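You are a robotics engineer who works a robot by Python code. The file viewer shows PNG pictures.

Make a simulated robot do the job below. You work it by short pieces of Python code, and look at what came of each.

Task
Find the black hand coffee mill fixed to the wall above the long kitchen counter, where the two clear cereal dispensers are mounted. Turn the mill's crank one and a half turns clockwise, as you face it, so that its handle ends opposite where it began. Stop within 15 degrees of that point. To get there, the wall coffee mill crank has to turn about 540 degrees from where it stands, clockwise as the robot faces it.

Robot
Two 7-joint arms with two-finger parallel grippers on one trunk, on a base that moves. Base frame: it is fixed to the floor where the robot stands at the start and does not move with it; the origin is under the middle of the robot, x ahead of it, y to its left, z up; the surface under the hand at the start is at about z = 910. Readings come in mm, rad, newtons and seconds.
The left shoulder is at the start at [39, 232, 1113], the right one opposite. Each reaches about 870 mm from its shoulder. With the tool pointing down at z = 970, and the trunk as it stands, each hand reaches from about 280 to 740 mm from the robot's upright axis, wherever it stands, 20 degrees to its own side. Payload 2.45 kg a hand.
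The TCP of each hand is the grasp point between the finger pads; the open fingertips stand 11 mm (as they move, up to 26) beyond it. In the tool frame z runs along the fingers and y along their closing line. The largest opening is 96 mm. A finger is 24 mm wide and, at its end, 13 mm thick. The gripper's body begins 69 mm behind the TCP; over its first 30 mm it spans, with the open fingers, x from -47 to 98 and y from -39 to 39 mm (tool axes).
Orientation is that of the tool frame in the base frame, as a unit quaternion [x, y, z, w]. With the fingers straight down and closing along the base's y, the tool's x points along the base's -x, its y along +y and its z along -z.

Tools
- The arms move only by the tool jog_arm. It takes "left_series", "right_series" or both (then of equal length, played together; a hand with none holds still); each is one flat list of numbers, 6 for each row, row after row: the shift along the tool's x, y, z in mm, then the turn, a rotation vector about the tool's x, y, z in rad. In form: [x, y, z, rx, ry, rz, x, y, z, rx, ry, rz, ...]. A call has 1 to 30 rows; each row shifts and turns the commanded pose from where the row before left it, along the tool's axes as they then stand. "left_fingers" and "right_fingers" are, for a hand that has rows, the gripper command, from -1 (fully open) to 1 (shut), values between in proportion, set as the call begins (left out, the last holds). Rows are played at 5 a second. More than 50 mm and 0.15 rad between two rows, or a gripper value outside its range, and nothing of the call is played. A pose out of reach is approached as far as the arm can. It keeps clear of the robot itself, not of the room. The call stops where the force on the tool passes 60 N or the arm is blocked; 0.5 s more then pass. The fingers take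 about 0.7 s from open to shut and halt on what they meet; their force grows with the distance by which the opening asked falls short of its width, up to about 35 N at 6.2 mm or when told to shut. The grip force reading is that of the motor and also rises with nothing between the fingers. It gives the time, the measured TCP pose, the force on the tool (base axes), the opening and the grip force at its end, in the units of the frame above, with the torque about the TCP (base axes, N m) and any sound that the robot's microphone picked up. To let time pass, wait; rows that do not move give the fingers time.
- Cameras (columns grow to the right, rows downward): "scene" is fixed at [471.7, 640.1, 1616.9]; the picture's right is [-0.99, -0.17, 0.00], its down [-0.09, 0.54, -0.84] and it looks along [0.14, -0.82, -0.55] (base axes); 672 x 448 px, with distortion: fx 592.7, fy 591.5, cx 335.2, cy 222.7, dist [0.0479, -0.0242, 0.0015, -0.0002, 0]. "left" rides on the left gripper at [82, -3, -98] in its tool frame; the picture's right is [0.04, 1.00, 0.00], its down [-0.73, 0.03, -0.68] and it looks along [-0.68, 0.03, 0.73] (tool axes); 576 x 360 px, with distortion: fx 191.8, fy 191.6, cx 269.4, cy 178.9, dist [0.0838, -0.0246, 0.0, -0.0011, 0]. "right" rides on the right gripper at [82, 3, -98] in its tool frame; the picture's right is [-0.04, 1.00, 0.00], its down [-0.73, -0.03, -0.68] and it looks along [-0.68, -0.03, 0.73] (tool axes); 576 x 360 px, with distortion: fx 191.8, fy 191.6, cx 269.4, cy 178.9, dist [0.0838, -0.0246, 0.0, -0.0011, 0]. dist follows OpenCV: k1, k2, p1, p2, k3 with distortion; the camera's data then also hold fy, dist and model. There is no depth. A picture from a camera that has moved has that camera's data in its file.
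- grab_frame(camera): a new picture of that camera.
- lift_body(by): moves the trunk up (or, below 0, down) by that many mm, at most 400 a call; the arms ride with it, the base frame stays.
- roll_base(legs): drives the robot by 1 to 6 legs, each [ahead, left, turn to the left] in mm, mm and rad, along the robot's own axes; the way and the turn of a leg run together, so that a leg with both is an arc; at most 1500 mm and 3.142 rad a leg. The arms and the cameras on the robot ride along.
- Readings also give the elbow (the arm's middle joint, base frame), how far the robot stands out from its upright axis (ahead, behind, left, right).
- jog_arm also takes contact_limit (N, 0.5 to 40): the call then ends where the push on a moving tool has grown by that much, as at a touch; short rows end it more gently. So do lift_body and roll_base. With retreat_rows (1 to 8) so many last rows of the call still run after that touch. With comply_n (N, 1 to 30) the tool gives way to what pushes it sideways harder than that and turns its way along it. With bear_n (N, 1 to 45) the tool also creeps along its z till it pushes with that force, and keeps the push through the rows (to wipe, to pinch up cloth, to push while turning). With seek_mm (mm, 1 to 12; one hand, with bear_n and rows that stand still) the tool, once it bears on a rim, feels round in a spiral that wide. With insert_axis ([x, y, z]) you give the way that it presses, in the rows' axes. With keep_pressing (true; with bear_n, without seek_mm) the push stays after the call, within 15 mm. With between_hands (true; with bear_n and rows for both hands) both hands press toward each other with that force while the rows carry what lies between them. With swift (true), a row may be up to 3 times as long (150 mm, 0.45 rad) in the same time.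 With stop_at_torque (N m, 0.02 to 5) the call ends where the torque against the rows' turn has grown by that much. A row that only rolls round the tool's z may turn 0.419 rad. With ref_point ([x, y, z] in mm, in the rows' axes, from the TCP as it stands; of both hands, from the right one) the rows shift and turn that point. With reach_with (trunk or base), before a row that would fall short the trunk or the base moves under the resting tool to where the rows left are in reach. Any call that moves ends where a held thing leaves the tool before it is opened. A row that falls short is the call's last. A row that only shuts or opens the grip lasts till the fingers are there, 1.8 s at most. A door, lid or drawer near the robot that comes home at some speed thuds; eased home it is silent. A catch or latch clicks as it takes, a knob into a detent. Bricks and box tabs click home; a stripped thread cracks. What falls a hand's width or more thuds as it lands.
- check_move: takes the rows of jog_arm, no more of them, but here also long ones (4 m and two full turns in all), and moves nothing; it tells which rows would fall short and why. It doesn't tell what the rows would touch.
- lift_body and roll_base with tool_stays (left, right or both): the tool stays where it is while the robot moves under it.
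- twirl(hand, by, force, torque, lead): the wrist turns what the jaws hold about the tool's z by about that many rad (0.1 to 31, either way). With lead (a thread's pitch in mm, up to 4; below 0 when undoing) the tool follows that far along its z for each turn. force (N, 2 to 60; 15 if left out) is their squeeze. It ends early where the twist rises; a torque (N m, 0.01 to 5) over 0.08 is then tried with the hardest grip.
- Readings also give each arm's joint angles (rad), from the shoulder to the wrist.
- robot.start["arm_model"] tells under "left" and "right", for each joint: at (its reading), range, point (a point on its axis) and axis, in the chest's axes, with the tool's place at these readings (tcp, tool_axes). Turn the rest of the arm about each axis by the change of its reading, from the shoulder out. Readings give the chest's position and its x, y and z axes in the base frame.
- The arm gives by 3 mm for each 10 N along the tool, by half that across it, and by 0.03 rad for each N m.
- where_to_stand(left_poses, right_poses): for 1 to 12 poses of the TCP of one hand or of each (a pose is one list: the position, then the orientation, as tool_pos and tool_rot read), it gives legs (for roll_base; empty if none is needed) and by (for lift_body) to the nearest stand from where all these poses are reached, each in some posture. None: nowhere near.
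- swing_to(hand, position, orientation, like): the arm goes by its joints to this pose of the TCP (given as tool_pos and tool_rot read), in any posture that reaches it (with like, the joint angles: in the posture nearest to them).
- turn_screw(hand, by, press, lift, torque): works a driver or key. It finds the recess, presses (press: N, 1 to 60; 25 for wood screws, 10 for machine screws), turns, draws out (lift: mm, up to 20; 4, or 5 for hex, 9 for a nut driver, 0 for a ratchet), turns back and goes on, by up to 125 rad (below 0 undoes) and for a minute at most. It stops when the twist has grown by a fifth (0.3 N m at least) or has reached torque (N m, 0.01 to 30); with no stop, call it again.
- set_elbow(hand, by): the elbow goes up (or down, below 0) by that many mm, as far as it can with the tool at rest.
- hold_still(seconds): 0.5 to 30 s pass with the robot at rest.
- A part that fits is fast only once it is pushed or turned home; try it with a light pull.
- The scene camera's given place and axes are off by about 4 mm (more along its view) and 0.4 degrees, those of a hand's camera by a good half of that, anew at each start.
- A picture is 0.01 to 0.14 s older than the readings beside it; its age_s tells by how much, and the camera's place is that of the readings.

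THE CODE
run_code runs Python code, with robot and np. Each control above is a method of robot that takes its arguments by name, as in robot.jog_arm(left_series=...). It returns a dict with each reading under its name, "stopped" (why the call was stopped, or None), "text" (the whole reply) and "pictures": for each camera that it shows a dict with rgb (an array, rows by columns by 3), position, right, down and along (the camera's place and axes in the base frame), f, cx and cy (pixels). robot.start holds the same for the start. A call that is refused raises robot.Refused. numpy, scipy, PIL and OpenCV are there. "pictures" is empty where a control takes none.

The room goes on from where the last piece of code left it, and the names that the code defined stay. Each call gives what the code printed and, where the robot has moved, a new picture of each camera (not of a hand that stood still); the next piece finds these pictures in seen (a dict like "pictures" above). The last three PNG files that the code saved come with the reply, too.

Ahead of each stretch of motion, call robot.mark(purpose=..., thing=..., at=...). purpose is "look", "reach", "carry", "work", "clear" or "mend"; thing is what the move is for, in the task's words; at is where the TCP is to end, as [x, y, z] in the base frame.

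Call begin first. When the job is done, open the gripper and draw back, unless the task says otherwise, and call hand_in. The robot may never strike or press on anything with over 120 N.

Request:
begin()

```text
The code runs in /workdir/runs/start0.
t: 0.0
left_tool_pos: [498.5, 288.6, 1324.5]
left_tool_rot: [-0.001, 1.0, -0.001, 0.0]
left_contact_force: [-0.8, -0.2, 0.7]
left_ft_torque: [-0.01, 0.0, 0.03]
left_finger_gap: 95.8
left_grip_force: 0.0
left_joint angles: [2.7, 0.415, -2.314, 0.888, -0.74, 2.009, -2.84]
left_elbow: [221.9, 350.4, 1382.0]
right_tool_pos: [562.1, -179.8, 1229.2]
right_tool_rot: [0.0, 1.0, 0.0, -0.001]
right_contact_force: [-0.7, -0.2, -0.2]
right_ft_torque: [0.02, 0.01, 0.01]
right_finger_gap: 96.1
right_grip_force: 0.1
right_joint angles: [2.243, 0.375, -1.611, 0.963, -1.208, 2.011, -2.484]
right_elbow: [316.6, -331.3, 1293.1]
trunk travel left (down, up): [-282.0, 285.0]
robot x, y, heading: [-0.1, 1.2, -0.0]
stands out: [616.0, 276.0, 428.0, 399.0]
chest position: [24.9, 0.4, 1112.8]
chest axes: [[0.9953, 0.0, -0.0964], [0.0, 1.0, -0.0005], [0.0964, 0.0005, 0.9953]]
at 0 s; pictures: scene, right, left
```

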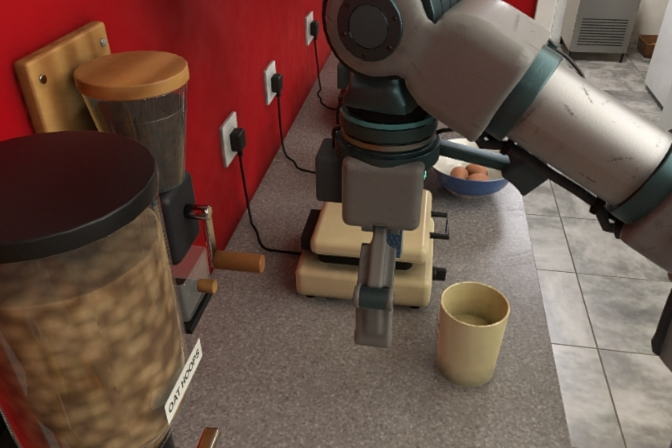

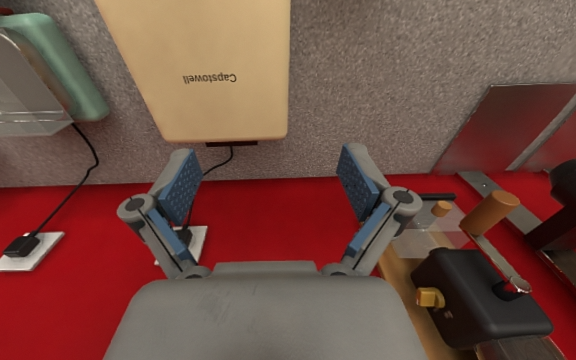

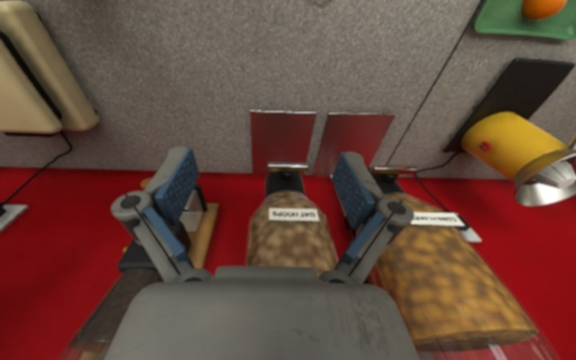

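```python
from PIL import Image
import cv2, json
S=robot.start
print(S.keys())
for k,p in S['pictures'].items():
    print(k,{a:b for a,b in p.items() if a!='rgb'})
def crop(p,box,sc,name):
    im=Image.fromarray(p['rgb']).crop(box); im=im.resize((im.width*sc,im.height*sc),Image.BICUBIC); im.save(name)
P0=S['pictures']
crop(P0['scene'],(140,160,290,340),6,'a.png')
crop(P0['right'],(400,170,576,360),6,'b.png')
crop(P0['left'],(90,160,240,330),6,'c.png')
print(S['arm_model'])
```

```text
dict_keys(['stopped', 'text', 't', 'left_tool_pos', 'left_tool_rot', 'left_contact_force', 'left_ft_torque', 'left_finger_gap', 'left_grip_force', 'left_joint angles', 'left_elbow', 'right_tool_pos', 'right_tool_rot', 'right_contact_force', 'right_ft_torque', 'right_finger_gap', 'right_grip_force', 'right_joint angles', 'right_elbow', 'trunk travel left (down, up)', 'robot x, y, heading', 'stands out', 'chest position', 'chest axes', 'pictures', 'arm_model'])
scene {'position': array([ 471.7,  640.1, 1616.9]), 'right': array([-0.9861, -0.1664,  0.    ]), 'down': array([-0.0912,  0.5405, -0.8364]), 'along': array([ 0.1392, -0.8247, -0.5481]), 'f': 592.7, 'cx': 335.2, 'cy': 222.7, 'fy': 591.5, 'dist': array([ 0.0479, -0.0242,  0.0015, -0.0002,  0.    ]), 'model': 'radial', 'age_s': 0.02}
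right {'position': array([ 479.7, -176.1, 1326.9]), 'right': array([ 0.0397,  0.9992, -0.002 ]), 'down': array([ 0.7351, -0.0279,  0.6774]), 'along': array([ 0.6768, -0.0283, -0.7356]), 'f': 191.8, 'cx': 269.4, 'cy': 178.9, 'fy': 191.6, 'dist': array([ 0.0838, -0.0246,  0.    , -0.0011,  0.    ]), 'model': 'radial', 'age_s': 0.045}
left {'position': array([ 416.7,  285.7, 1423.8]), 'right': array([-4.080e-02,  9.992e-01, -4.000e-04]), 'down': array([0.7334, 0.0302, 0.6792]), 'along': array([ 0.6786,  0.0275, -0.7339]), 'f': 191.8, 'cx': 269.4, 'cy': 178.9, 'fy': 191.6, 'dist': array([ 0.0838, -0.0246,  0.    , -0.0011,  0.    ]), 'model': 'radial', 'age_s': 0.014}
{'left': {'at': [2.6995, 0.41556, -2.315, 0.88925, -0.74072, 2.008, -2.83965], 'range': [[-1.15192, 2.96706], [-0.40143, 2.56563], [-2.56563, 2.56563], [0.03491, 2.51327], [-2.86234, 2.86234], [-2.00713, 2.00713], [-3.00197, 3.00197]], 'point': [[14.8, 160.9, 1.0], [14.8, 231.9, 1.0], [54.7, 273.4, 86.4], [170.3, 349.8, 284.9], [248.2, 345.0, 356.4], [424.5, 287.2, 465.8], [430.0, 287.2, 411.1]], 'axis': [[0.0, -1.0, -0.0005], [-0.9058, -0.0002, 0.4237], [-0.3876, -0.4033, -0.8289], [0.5504, 0.62, -0.5591], [-0.8184, 0.2685, -0.508], [0.2949, 0.9551, 0.0297], [-0.1002, 0.0001, 0.995]], 'slides': [False, False, False, False, False, False, False], 'tcp': [445.2, 287.2, 260.3], 'tool_axes': [[-0.995, -0.0011, -0.1002], [-0.0011, 1.0, -0.0002], [0.1002, -0.0001, -0.995]]}, 'right': {'at': [2.24292, 0.37594, -1.61111, 0.96395, -1.20707, 2.01062, -2.48291], 'range': [[-1.15192, 2.96706], [-0.40143, 2.56563], [-2.56563, 2.56563], [0.03491, 2.51327], [-2.86234, 2.86234], [-2.00713, 2.00713], [-3.00197, 3.00197]], 'point': [[14.8, -161.9, 0.8], [14.8, -232.9, 0.8], [89.4, -270.8, 60.7], [273.2, -330.7, 206.7], [353.7, -299.9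, 268.0], [497.9, -180.6, 374.7], [503.4, -180.5, 319.9]], 'axis': [[0.0, -1.0, -0.0005], [0.6262, 0.0004, -0.7797], [0.7252, -0.3674, 0.5823], [-0.6141, 0.0372, 0.7883], [0.6693, 0.5539, 0.4952], [-0.6094, 0.7905, -0.0606], [0.0997, 0.0006, -0.995]], 'slides': [False, False, False, False, False, False, False], 'tcp': [518.5, -180.5, 169.1], 'tool_axes': [[-0.995, -0.0003, -0.0997], [-0.0004, 1.0, 0.0005], [0.0997, 0.0006, -0.995]]}}
at 0 s; pictures: a.png, b.png, c.png
```

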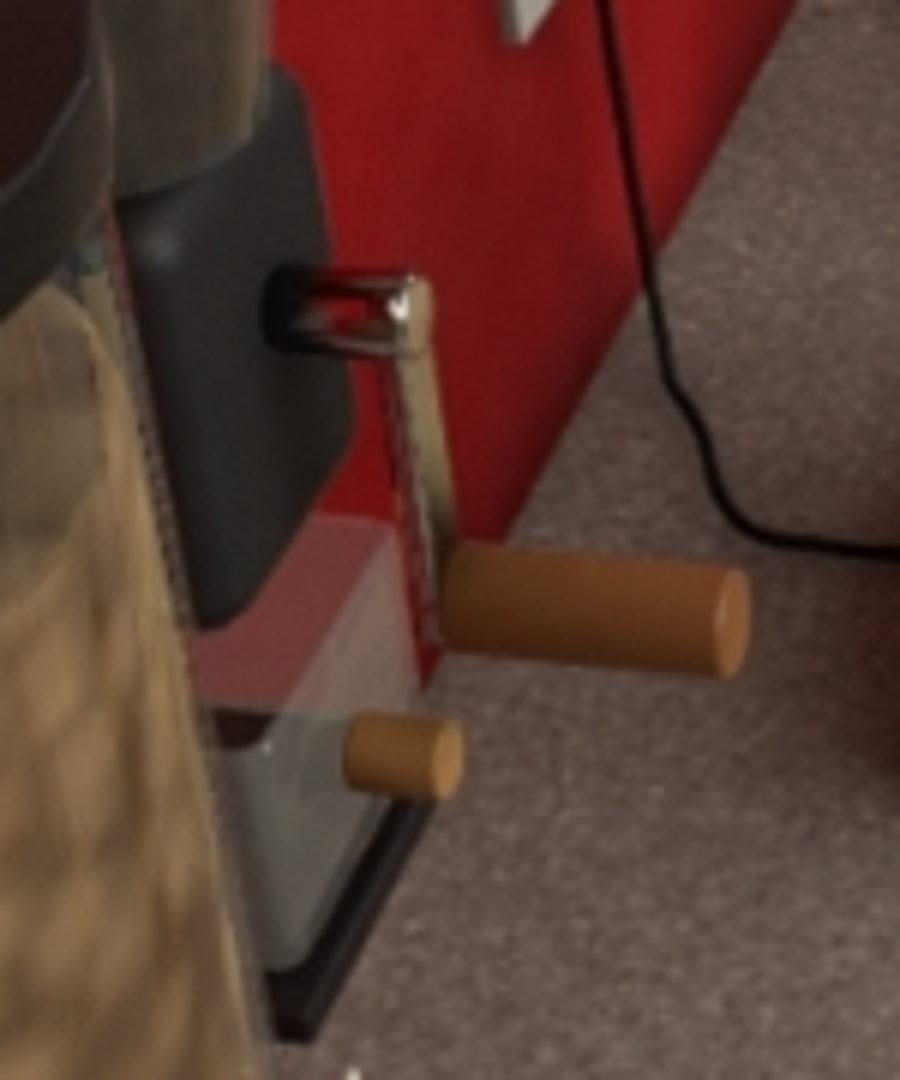

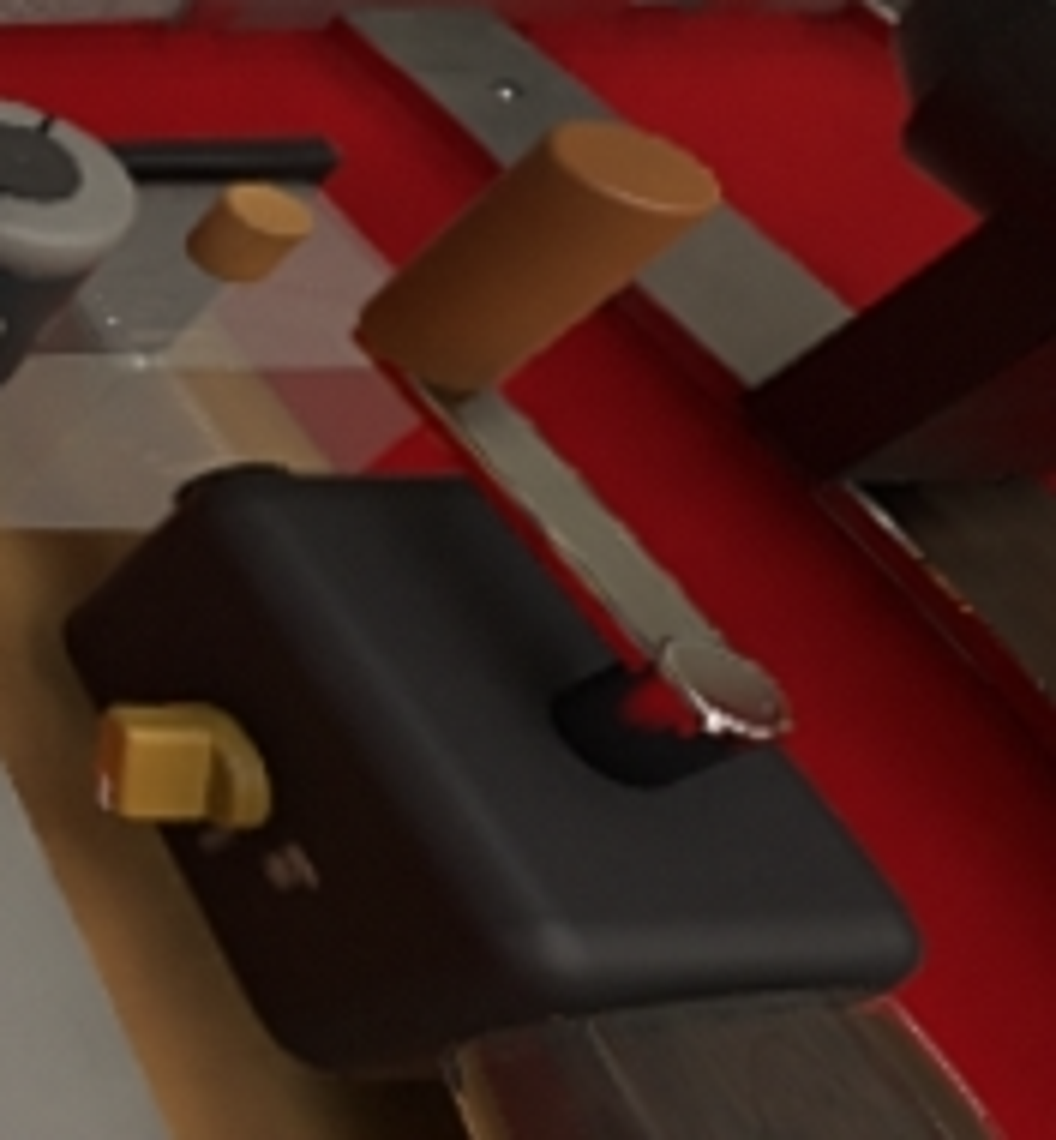

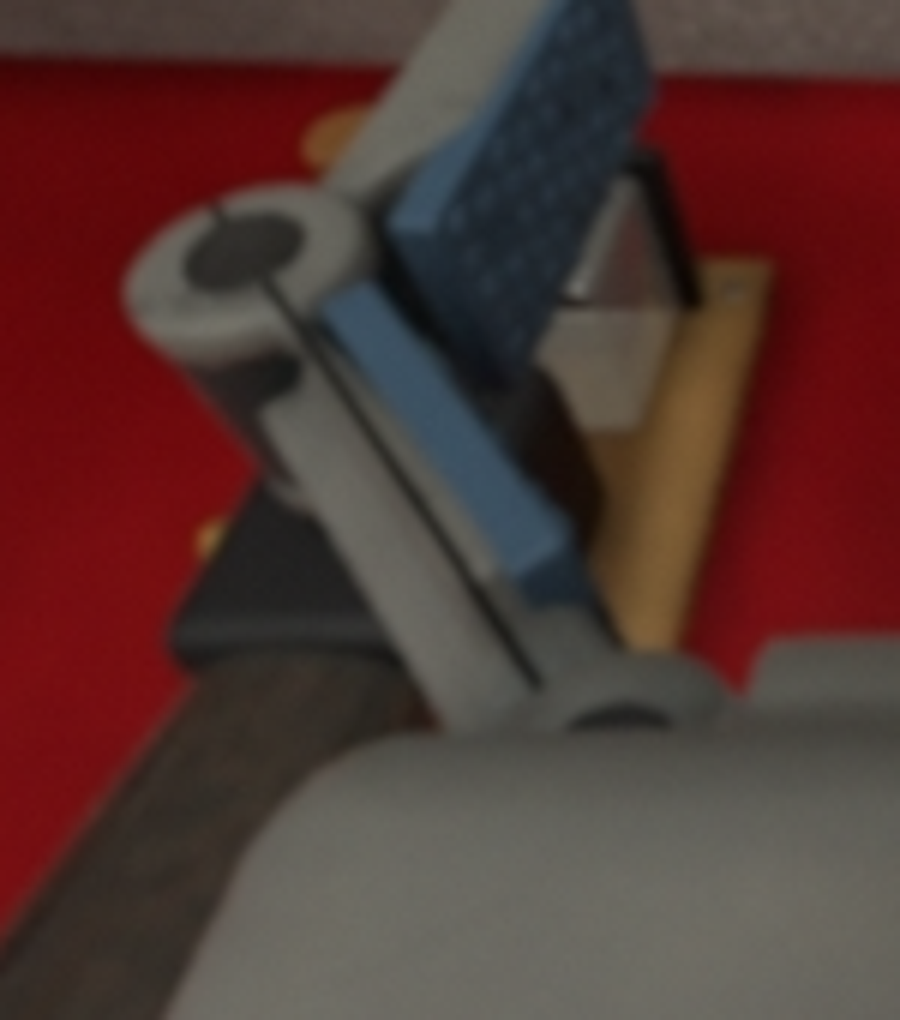

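```python
from scipy.spatial.transform import Rotation as R
def Kof(p): return np.array([[p['f'],0,p['cx']],[0,p['fy'],p['cy']],[0,0,1.]])
def ray(p,uv):
    n=cv2.undistortPointsIter(np.array([[uv]],float),Kof(p),np.array(p['dist'],float),None,None,(3,100,1e-9))[0,0]
    d=n[0]*np.array(p['right'])+n[1]*np.array(p['down'])+np.array(p['along'])
    return np.array(p['position'],float),d/np.linalg.norm(d)
def proj(p,X):
    X=np.atleast_2d(X)-p['position']; M=np.array([p['right'],p['down'],p['along']]); c=X@M.T
    return cv2.projectPoints(c,np.zeros(3),np.zeros(3),Kof(p),np.array(p['dist'],float))[0][:,0]
def tri(rs):
    A=np.zeros((3,3));b=np.zeros(3)
    for o,d in rs:
        M=np.eye(3)-np.outer(d,d);A+=M;b+=M@o
    X=np.linalg.solve(A,b)
    return X.round(1),[round(float(np.linalg.norm(np.cross(X-o,d))),1) for o,d in rs]
def un(uv,box,sc): return (box[0]+uv[0]/sc-.5,box[1]+uv[1]/sc-.5)
bs=(140,160);br=(400,170)
for n,a,b in [('hub',(420,312),(722,688)),('hend',(733,622),(636,168)),('hbase',(452,596),(430,345)),('knob',(449,758),(270,208))]:
    print(n,tri([ray(P0['scene'],un(a,bs,6)),ray(P0['right'],un(b,br,6))]))
def onz(p,uv,z):
    o,d=ray(p,uv); return (o+d*(z-o[2])/d[2]).round(1)
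for uv in [(10,187),(120,184),(300,178),(425,174)]: print('wall r',onz(P0['right'],uv,910))
for uv in [(10,166),(120,170),(230,173),(500,179)]: print('wall l',onz(P0['left'],uv,910))
for uv in [(226,247),(270,165),(320,72)]: print('wall s',onz(P0['scene'],uv,910))
for uv in [(568,440),(540,290),(524,200)]: print('edge s',onz(P0['scene'],uv,910))
print('cup',onz(P0['scene'],(466,370),910))
print('grill',onz(P0['scene'],(298,297),910),onz(P0['scene'],(430,310),910))
crop(P0['scene'],(0,0,672,448),2,'a.png')
crop(P0['right'],(0,0,576,360),2,'b.png')
crop(P0['left'],(0,0,576,360),2,'c.png')
```

```text
hub (array([ 717.4,   78.1, 1242.9]), [0.0, 0.0])
hend (array([ 658.5,   78.5, 1173.8]), [0.0, 0.0])
hbase (array([ 717.8,   79.6, 1173.4]), [0.7, 0.7])
knob (array([ 724.1,   78.7, 1129. ]), [0.3, 0.3])
wall r [ 866.7 -935.2  910. ]
wall r [ 867.  -627.6  910. ]
wall r [ 863.1 -102.2  910. ]
wall r [861.1 240.  910. ]
wall l [ 869.6 -529.6  910. ]
wall l [ 871.6 -199.2  910. ]
wall l [869.1 164.6 910. ]
wall l [ 859.7 1095.9  910. ]
wall s [ 856.3 -297.   910. ]
wall s [ 860.3 -661.6  910. ]
wall s [  867.1 -1378.7   910. ]
edge s [242.1  64.3 910. ]
edge s [ 240.9 -263.   910. ]
edge s [ 238.7 -590.4  910. ]
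cup [378.3 -40.9 910. ]
grill [ 676.9 -168.   910. ] [ 438.5 -172.7  910. ]
at 0 s; pictures: a.png, b.png, c.png
```

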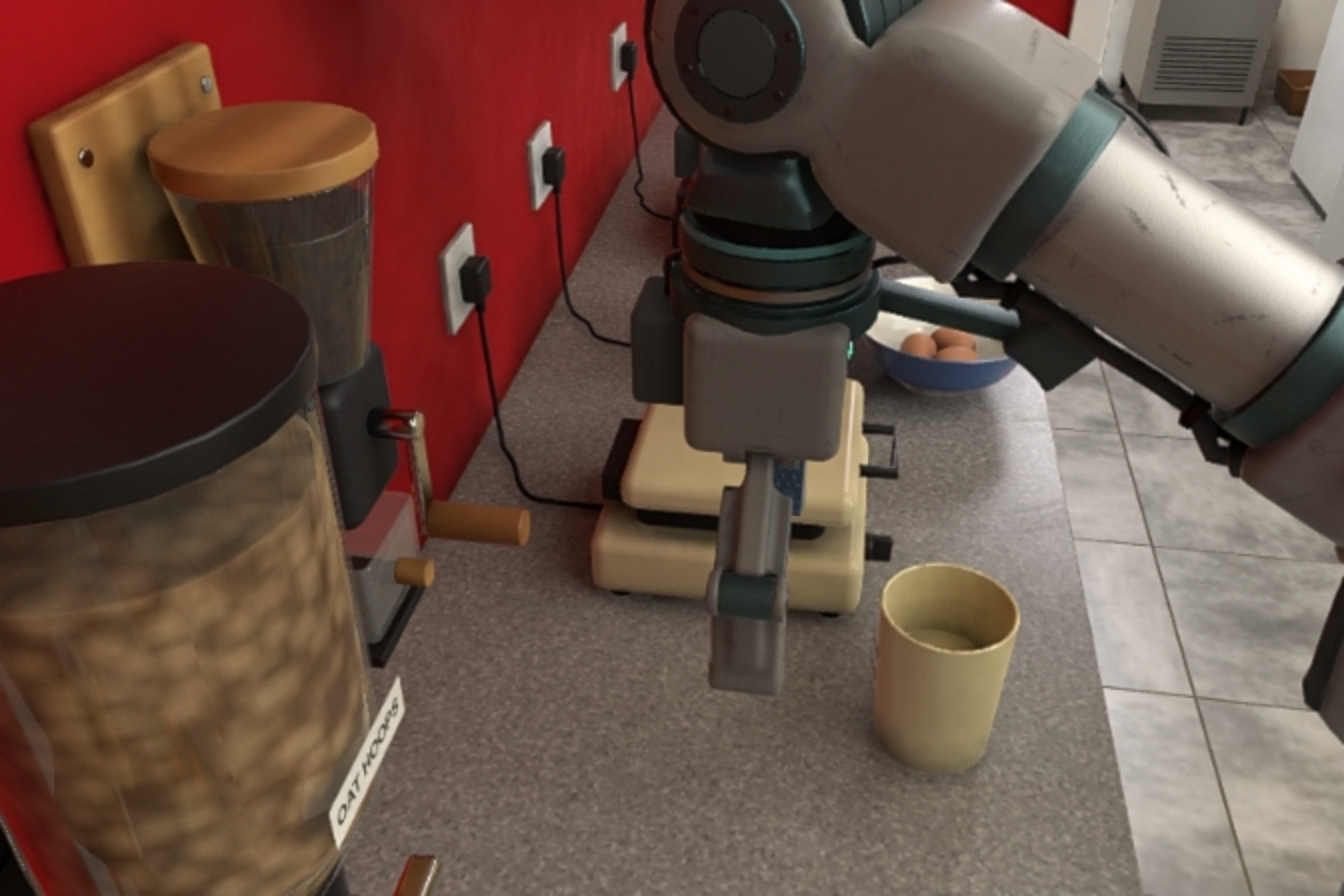

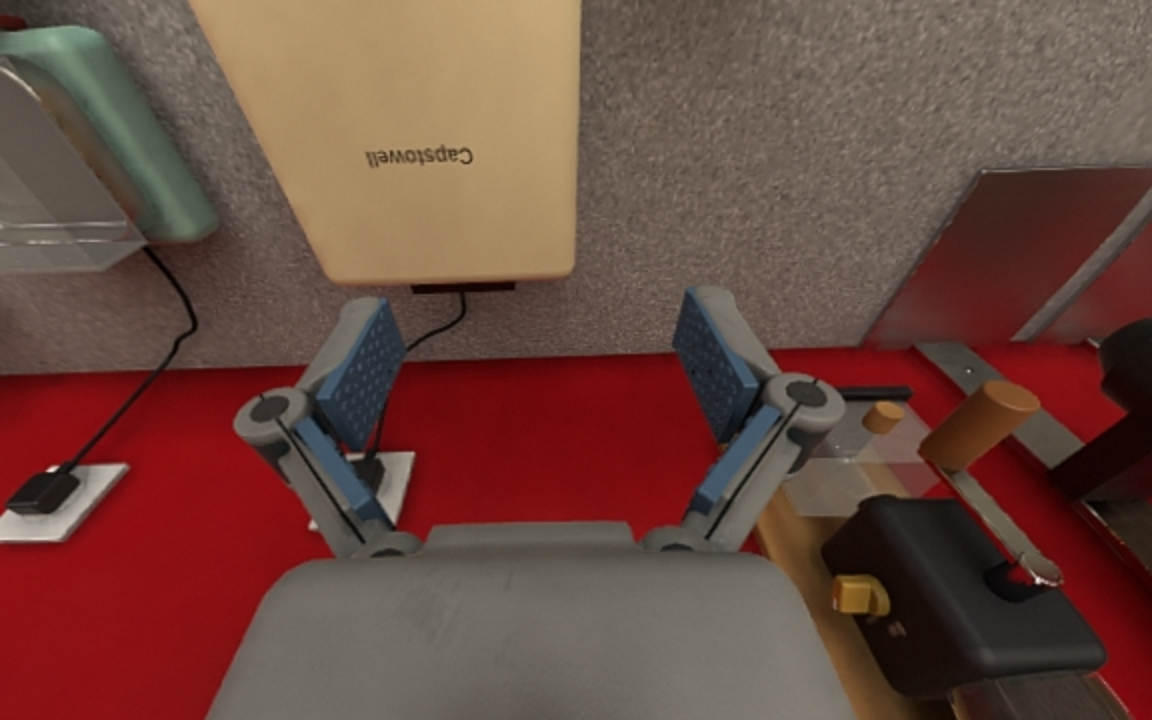

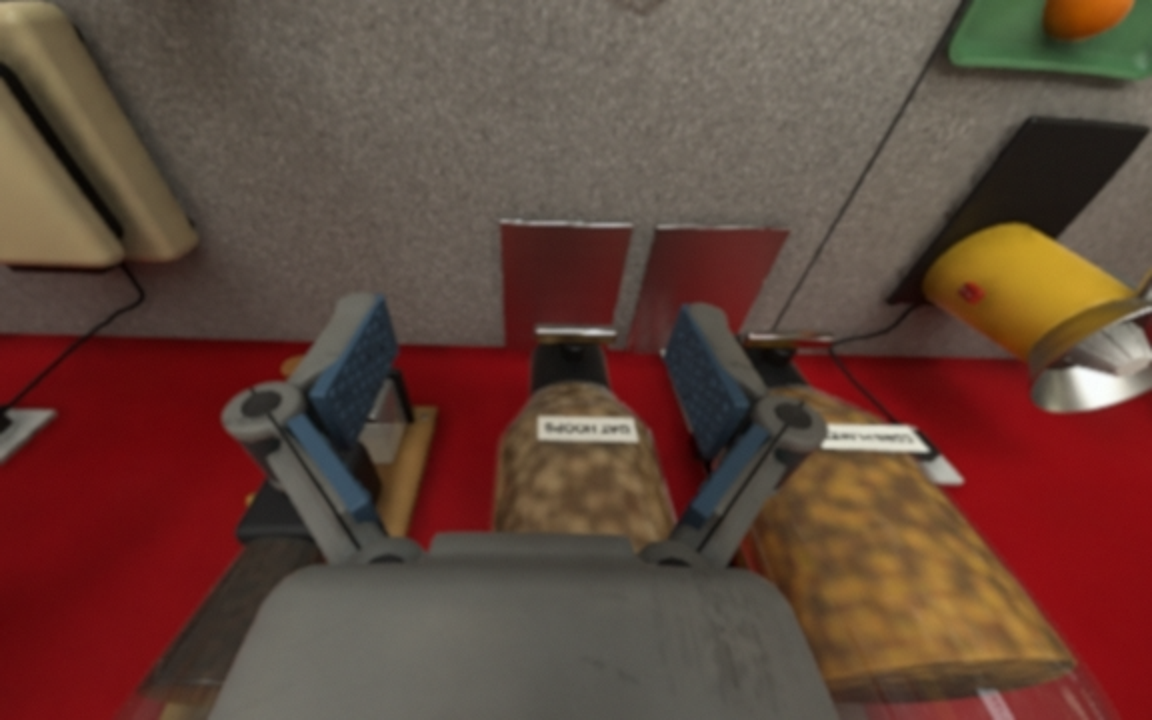

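```python
def rows_from(poses,p0,R0):
    out=[];p=np.array(p0,float);Q=R0
    for (pn,Qn) in poses:
        out+=list(Q.inv().apply(np.array(pn)-p))+list((Q.inv()*Qn).as_rotvec());p=np.array(pn,float);Q=Qn
    return [float(v) for v in out]
p0=np.array(S['left_tool_pos']);R0=R.from_quat(S['left_tool_rot'])
Rg0=R.from_matrix(np.array([[0,0,-1],[0,1,0],[1,0,0]]).T)
hub=np.array([717.4,78.3,1243.]);rad=69.5
def way(p0,R0,p1,R1,n):
    rv=(R0.inv()*R1).as_rotvec();o=[]
    for i in range(1,n+1):
        s=i/n; s=0.5*s+0.5*(3*s*s-2*s**3)
        o.append((p0+(p1-p0)*s,R0*R.from_rotvec(rv*s)))
    return o
for roll in [0,-0.5,0.5,-1.0,1.0]:
    Rg=Rg0*R.from_rotvec([0,0,roll])
    poses=way(p0,R0,np.array([610,78.5,1174.]),Rg,8)+[(np.array([680,78.5,1174.]),Rg)]
    poses+=[(np.array([680,hub[1]+rad*np.sin(t),hub[2]-rad*np.cos(t)]),Rg) for t in np.radians(np.arange(30,541,30))]
    r=robot.check_move(left_series=rows_from(poses,p0,R0))
    print(roll,r['text'])
print(r.keys())
```

```text
0 every row is in reach
-0.5 every row is in reach
0.5 every row is in reach
-1.0 every row is in reach
1.0 every row is in reach
dict_keys(['stopped', 'text', 'every row is in reach', 'pictures'])
at 0 s; pictures: scene
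```

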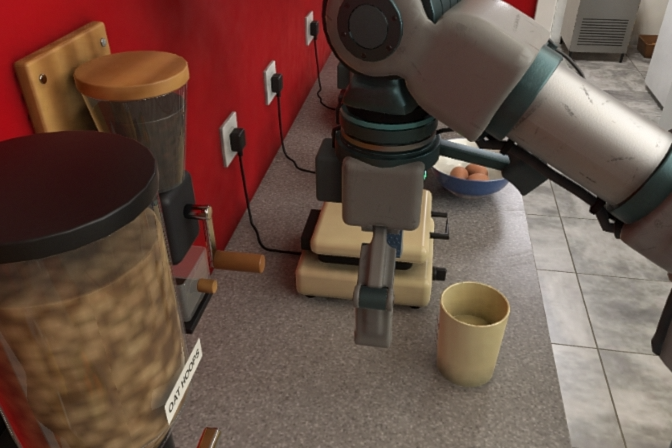

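```python
from scipy.optimize import least_squares
M=S['arm_model']['left'];C=np.array(S['chest position']);CA=np.array(S['chest axes']).T
def fk(q):
    Q=R.identity();t=np.zeros(3);pts=[]
    for i in range(7):
        a=np.array(M['axis'][i]);a=a/np.linalg.norm(a);p=np.array(M['point'][i])
        pts.append(C+CA@(Q.apply(p)+t))
        Ri=R.from_rotvec(a*(q[i]-M['at'][i]))
        t=Q.apply(p-Ri.apply(p))+t;Q=Q*Ri
    return C+CA@(Q.apply(M['tcp'])+t),R.from_matrix(CA@Q.as_matrix()@np.array(M['tool_axes']).T),pts
rg=np.array(M['range'])
def ik(q0,p,Q):
    def f(q):
        a,b,_=fk(q);return np.r_[a-p,300*(b.inv()*Q).as_rotvec(),1.0*(q-q0)]
    return least_squares(f,np.clip(q0,rg[:,0]+1e-3,rg[:,1]-1e-3),bounds=(rg[:,0],rg[:,1])).x
print(fk(np.array(M['at']))[0])
for roll in [0]:
    Rg=Rg0*R.from_rotvec([0,0,roll]);q=np.array(M['at'])
    poses=way(p0,R0,np.array([610,78.5,1174.]),Rg,14)+[(np.array([680,78.5,1174.]),Rg)]
    poses+=[(np.array([680,hub[1]+rad*np.sin(t),hub[2]-rad*np.cos(t)]),Rg) for t in np.radians(np.arange(45,541,45))]
    for p,Q in poses:
        q=ik(q,p,Q);a,b,pts=fk(q);print(p.round(),q.round(2),'elb',pts[3].round(),'wr',pts[5].round())
# cup rim
for z in (1000,1020,1040): print(onz(P0['scene'],(475,304),z))
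```

```text
[ 493.10048  287.73015 1328.81571]
[ 503.  280. 1318.] [ 2.71  0.44 -2.31  0.98 -0.75  1.91 -2.8 ] elb [ 217.  358. 1380.] wr [ 489.  280. 1524.]
[ 510.  268. 1310.] [ 2.75  0.47 -2.3   1.1  -0.78  1.78 -2.74] elb [ 205.  368. 1382.] wr [ 478.  268. 1514.]
[ 517.  254. 1299.] [ 2.78  0.5  -2.3   1.23 -0.82  1.64 -2.67] elb [ 194.  378. 1384.] wr [ 464.  254. 1499.]
[ 525.  238. 1288.] [ 2.81  0.53 -2.3   1.37 -0.88  1.48 -2.58] elb [ 184.  387. 1384.] wr [ 449.  238. 1480.]
[ 535.  220. 1276.] [ 2.84  0.55 -2.31  1.51 -0.97  1.31 -2.47] elb [ 176.  393. 1385.] wr [ 434.  221. 1456.]
[ 544.  202. 1263.] [ 2.86  0.55 -2.33  1.64 -1.09  1.14 -2.34] elb [ 169.  394. 1387.] wr [ 420.  202. 1428.]
[ 554.  184. 1249.] [ 2.88  0.54 -2.36  1.76 -1.26  0.98 -2.16] elb [ 166.  390. 1391.] wr [ 408.  184. 1395.]
[ 564.  165. 1236.] [ 2.88  0.5  -2.4   1.87 -1.48  0.85 -1.92] elb [ 167.  380. 1396.] wr [ 399.  165. 1360.]
[ 574.  147. 1223.] [ 2.85  0.47 -2.4   1.95 -1.79  0.81 -1.62] elb [ 179.  370. 1396.] wr [ 394.  147. 1324.]
[ 583.  129. 1210.] [ 2.77  0.45 -2.37  2.01 -2.09  0.88 -1.36] elb [ 200.  363. 1387.] wr [ 391.  129. 1287.]
[ 591.  113. 1199.] [ 2.69  0.42 -2.35  2.04 -2.33  0.98 -1.17] elb [ 224.  354. 1377.] wr [ 392.  113. 1252.]
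[ 599.   99. 1189.] [ 2.61  0.38 -2.34  2.05 -2.5   1.09 -1.04] elb [ 246.  340. 1366.] wr [ 395.   99. 1221.]
[ 605.   88. 1180.] [ 2.55  0.34 -2.34  2.05 -2.63  1.18 -0.95] elb [ 265.  327. 1356.] wr [ 399.   88. 1194.]
[ 610.   78. 1174.] [ 2.5   0.3  -2.35  2.03 -2.72  1.25 -0.9 ] elb [ 278.  314. 1347.] wr [ 403.   78. 1174.]
[ 680.   78. 1174.] [ 2.41  0.26 -2.37  1.77 -2.75  1.09 -0.93] elb [ 302.  300. 1325.] wr [ 473.   78. 1174.]
[ 680.  127. 1194.] [ 2.47  0.38 -2.41  1.82 -2.79  1.01 -0.95] elb [ 282.  340. 1332.] wr [ 473.  127. 1194.]
[ 680.  148. 1243.] [ 2.57  0.42 -2.42  1.79 -2.71  0.91 -1.03] elb [ 256.  354. 1351.] wr [ 473.  148. 1243.]
[ 680.  127. 1292.] [ 2.63  0.36 -2.4   1.7  -2.56  0.84 -1.13] elb [ 244.  333. 1371.] wr [ 473.  127. 1292.]
[ 680.   78. 1312.] [ 2.63  0.24 -2.35  1.61 -2.43  0.86 -1.18] elb [ 248.  293. 1380.] wr [ 473.   78. 1312.]
[ 680.   29. 1292.] [ 2.58  0.13 -2.32  1.56 -2.41  0.92 -1.14] elb [ 264.  254. 1373.] wr [ 473.   29. 1292.]
[ 680.    9. 1243.] [ 2.51  0.08 -2.33  1.59 -2.49  1.   -1.04] elb [ 283.  237. 1356.] wr [ 473.    9. 1243.]
[ 680.   29. 1194.] [ 2.45  0.12 -2.37  1.68 -2.62  1.07 -0.93] elb [ 298.  251. 1339.] wr [ 473.   29. 1194.]
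[ 680.   78. 1174.] [ 2.44  0.23 -2.42  1.77 -2.74  1.07 -0.88] elb [ 297.  290. 1334.] wr [ 473.   78. 1173.]
[ 680.  127. 1194.] [ 2.5   0.34 -2.46  1.82 -2.79  1.   -0.9 ] elb [ 277.  330. 1342.] wr [ 473.  127. 1194.]
[ 680.  148. 1243.] [ 2.6   0.38 -2.48  1.79 -2.71  0.88 -0.97] elb [ 251.  343. 1360.] wr [ 473.  148. 1243.]
[ 680.  127. 1292.] [ 2.67  0.32 -2.46  1.7  -2.55  0.81 -1.07] elb [ 237.  322. 1380.] wr [ 473.  127. 1292.]
[ 680.   78. 1312.] [ 2.67  0.2  -2.41  1.61 -2.42  0.82 -1.12] elb [ 241.  282. 1388.] wr [ 473.   78. 1312.]
[ 373.9  -95.3 1000. ]
[ 377.1  -71.5 1020. ]
[ 380.3  -47.7 1040. ]
at 0 s; pictures: none, as the robot has not moved
```

```python
Rg=Rg0
pre=np.array([618,78.5,1174.]);ctl=np.array([550,85,1180.])
rv=(R0.inv()*Rg).as_rotvec();poses=[];n=15
for i in range(1,n+1):
    s=i/n; s=0.5*s+0.5*(3*s*s-2*s**3)
    poses.append(((1-s)**2*p0+2*s*(1-s)*ctl+s*s*pre,R0*R.from_rotvec(rv*s)))
rows=rows_from(poses,p0,R0);A=np.array(rows).reshape(-1,6)
print(np.linalg.norm(A[:,:3],axis=1).max(),np.linalg.norm(A[:,3:],axis=1).max())
c=robot.check_move(left_series=rows);print(c['text'])
if 'every row is in reach' in c['text']:
    robot.mark(purpose='reach',thing='wall coffee mill crank handle',at=[680,78.5,1174])
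    r=robot.jog_arm(left_series=rows,left_fingers=-0.3);print(r['text'])
    cmd=pre.copy()
```

```text
29.423248443510207 0.13078350513429401
every row is in reach
t: 4.2
left_tool_pos: [617.5, 78.1, 1177.6]
left_tool_rot: [0.0, 0.708, 0.002, 0.706]
left_contact_force: [0.9, 0.2, 0.2]
left_ft_torque: [0.01, -0.02, 0.01]
left_finger_gap: 62.0
left_grip_force: 0.1
left_joint angles: [2.393, 0.398, -2.201, 2.021, -2.751, 1.307, -1.059]
left_elbow: [295.0, 342.1, 1317.6]
right_tool_pos: [562.7, -180.4, 1228.2]
right_tool_rot: [0.0, 1.0, 0.0, -0.001]
right_contact_force: [-0.5, 1.1, -0.1]
right_ft_torque: [-0.01, -0.03, 0.01]
right_finger_gap: 96.1
right_grip_force: 0.1
right_joint angles: [2.243, 0.377, -1.611, 0.967, -1.206, 2.011, -2.48]
right_elbow: [315.5, -330.6, 1291.8]
left joints allow a turn about the tool's z of: [2.269, -4.363]
trunk travel left (down, up): [-282.0, 285.0]
robot x, y, heading: [-0.1, 1.2, -0.0]
stands out: [640.0, 276.0, 417.0, 400.0]
chest position: [25.3, -0.7, 1116.4]
chest axes: [[0.9954, 0.0, -0.0963], [0.0, 1.0, 0.0002], [0.0963, -0.0002, 0.9954]]
at 4 s; pictures: scene, left
```

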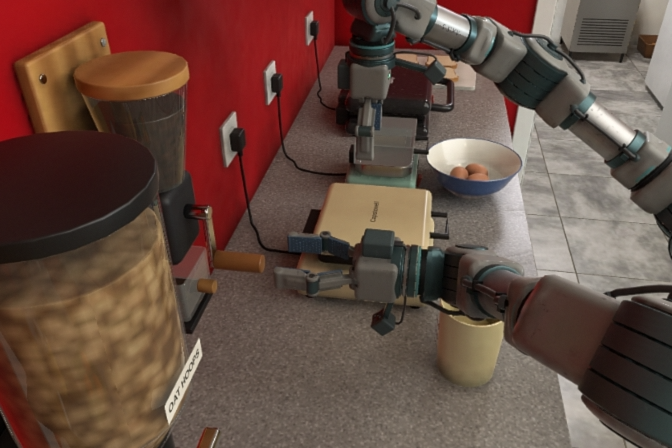

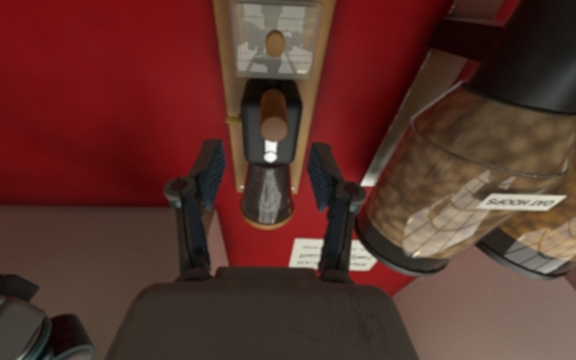

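```python
P1=dict(seen)
fr=[robot.grab_frame(camera='left') for _ in range(6)]
print(fr[-1]['text'])
L=fr[-1]['pictures']['left'];print({a:b for a,b in L.items() if a!='rgb'})
avg=np.mean([f['pictures']['left']['rgb'].astype(float) for f in fr],0)
La=dict(L);La['rgb']=avg.round().astype(np.uint8)
crop(La,(220,20,330,180),7,'a.png')
# rectify the wall
ys=np.arange(520,20,-0.5);zs=np.arange(2300,1600,-0.7)
Y,Z=np.meshgrid(ys,zs);X=np.c_[np.full(Y.size,864.),Y.ravel(),Z.ravel()]
uv=proj(L,X).reshape(*Y.shape,2).astype(np.float32)
sh=np.clip(avg+1.5*(avg-cv2.GaussianBlur(avg,(0,0),1.2)),0,255).astype(np.uint8)
Image.fromarray(cv2.remap(sh,uv[...,0],uv[...,1],cv2.INTER_CUBIC)).save('b.png')
Image.fromarray(sh).crop((280,228,390,280)).rotate(180).resize((1100,520),Image.BICUBIC).save('c.png')
print((proj(L,[[717.4,78.1,1242.9],[658.5,78.5,1173.8],[717.8,79.6,1173.4],[724.1,78.7,1129]])+.5-[220,20])*7)
```

```text
taken
{'position': array([ 519.3,   75.5, 1094.6]), 'right': array([-0.0032,  0.9993, -0.0372]), 'down': array([-0.677 ,  0.0253,  0.7356]), 'along': array([0.736 , 0.0275, 0.6764]), 'f': 191.8, 'cx': 269.4, 'cy': 178.9, 'fy': 191.6, 'dist': array([ 0.0838, -0.0246,  0.    , -0.0011,  0.    ]), 'model': 'radial', 'age_s': 0.028}
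[[329.89279179 979.70360855]
 [345.82030747 805.98522602]
 [352.69625797 596.75139516]
 [358.71545129 216.10647052]]
at 4 s; pictures: a.png, b.png, c.png
```

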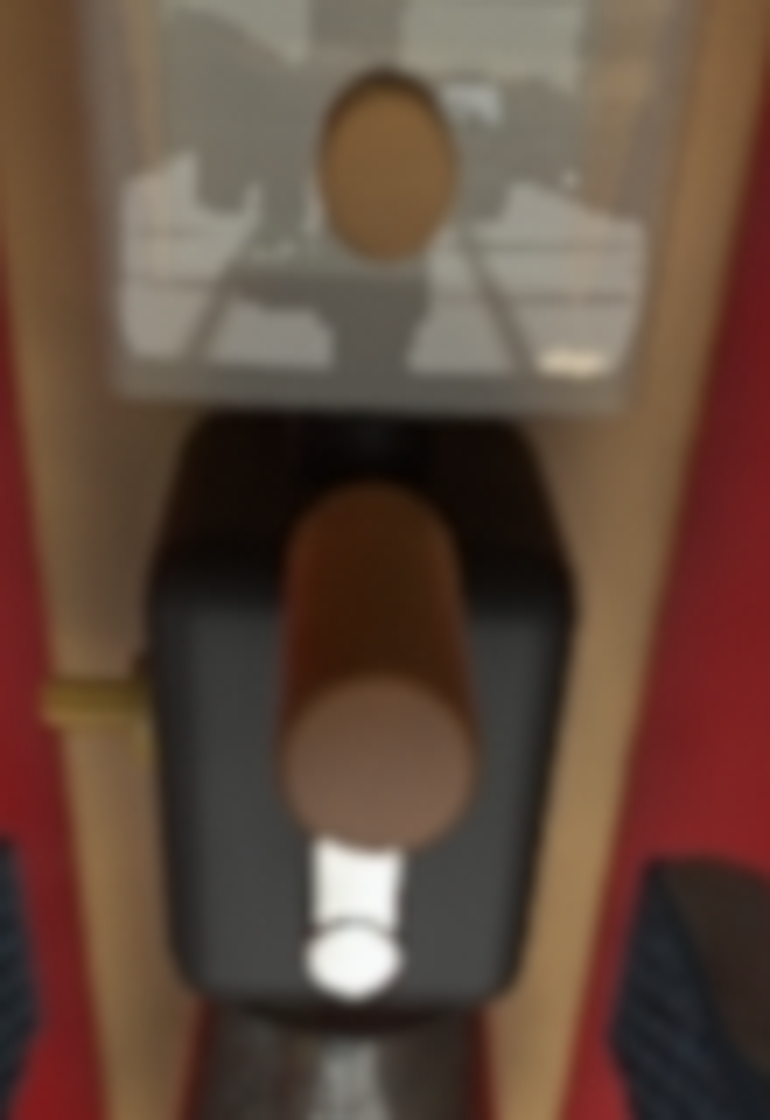

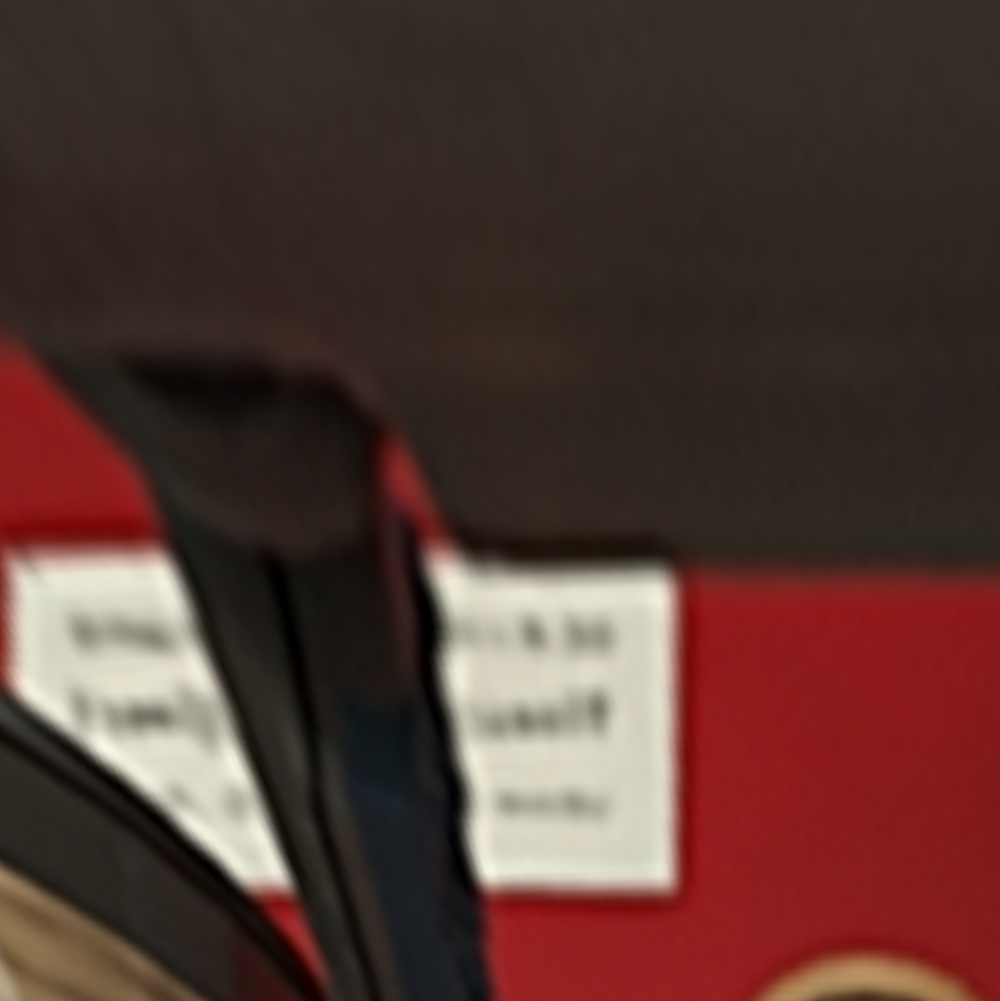

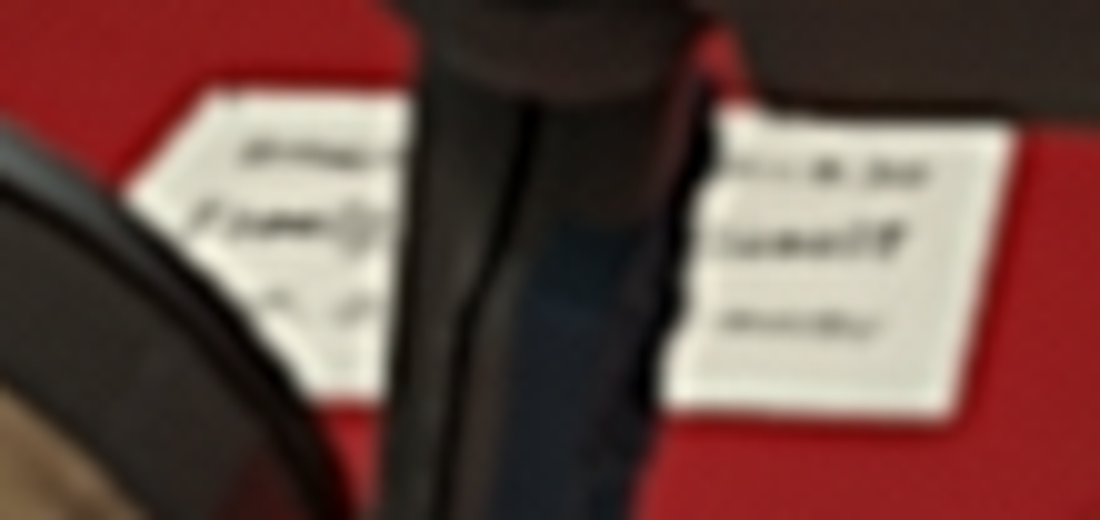

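```python
def grab(cam,n=5):
    fr=[robot.grab_frame(camera=cam)['pictures'][cam] for _ in range(n)]
    o=dict(fr[-1]);o['rgb']=np.mean([f['rgb'].astype(float) for f in fr],0).round().astype(np.uint8);return o
Sa=grab('scene');Ra=grab('right')
crop(Sa,(180,195,340,305),8,'a.png')
crop(Ra,(436,120,576,310),6,'b.png')
crop(La,(180,100,360,230),7,'c.png')
p1=np.array(r['left_tool_pos']);R1=R.from_quat(r['left_tool_rot'])
T=np.array([[sx*12,sy*31,22] for sy in(-1,1) for sx in (1,-1)]+[[0,0,22],[0,0,0]])
W=p1+R1.apply(T)
print(T)
print((proj(Sa,W)+.5-[180,195])*8)
print((proj(Ra,W)+.5-[436,120])*6)
print((proj(La,W)+.5-[180,100])*7)
print(Ra['position'],Ra['along'])
```

```text
[[ 12 -31  22]
 [-12 -31  22]
 [ 12  31  22]
 [-12  31  22]
 [  0   0  22]
 [  0   0   0]]
[[828.02424605 486.32536865]
 [820.42309685 363.28286574]
 [729.49101518 728.7319636 ]
 [719.55461055 600.97845382]
 [776.20566898 541.09852901]
 [916.47605678 554.87489559]]
[[272.40677622 366.67099268]
 [388.10523262 465.97164175]
 [642.36409172 357.38375577]
 [777.98338536 456.76157088]
 [521.72969953 409.83229131]
 [632.2222349  312.68076106]]
[[316.58680763 256.46918889]
 [342.753782   445.78586164]
 [930.83645788 278.55468891]
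 [889.45949798 463.08722566]
 [621.74461827 367.2630319 ]
 [620.89837337 499.83284227]]
[ 480.  -175.9 1327.1] [ 0.6765 -0.0288 -0.7359]
at 4 s; pictures: a.png, b.png, c.png
```

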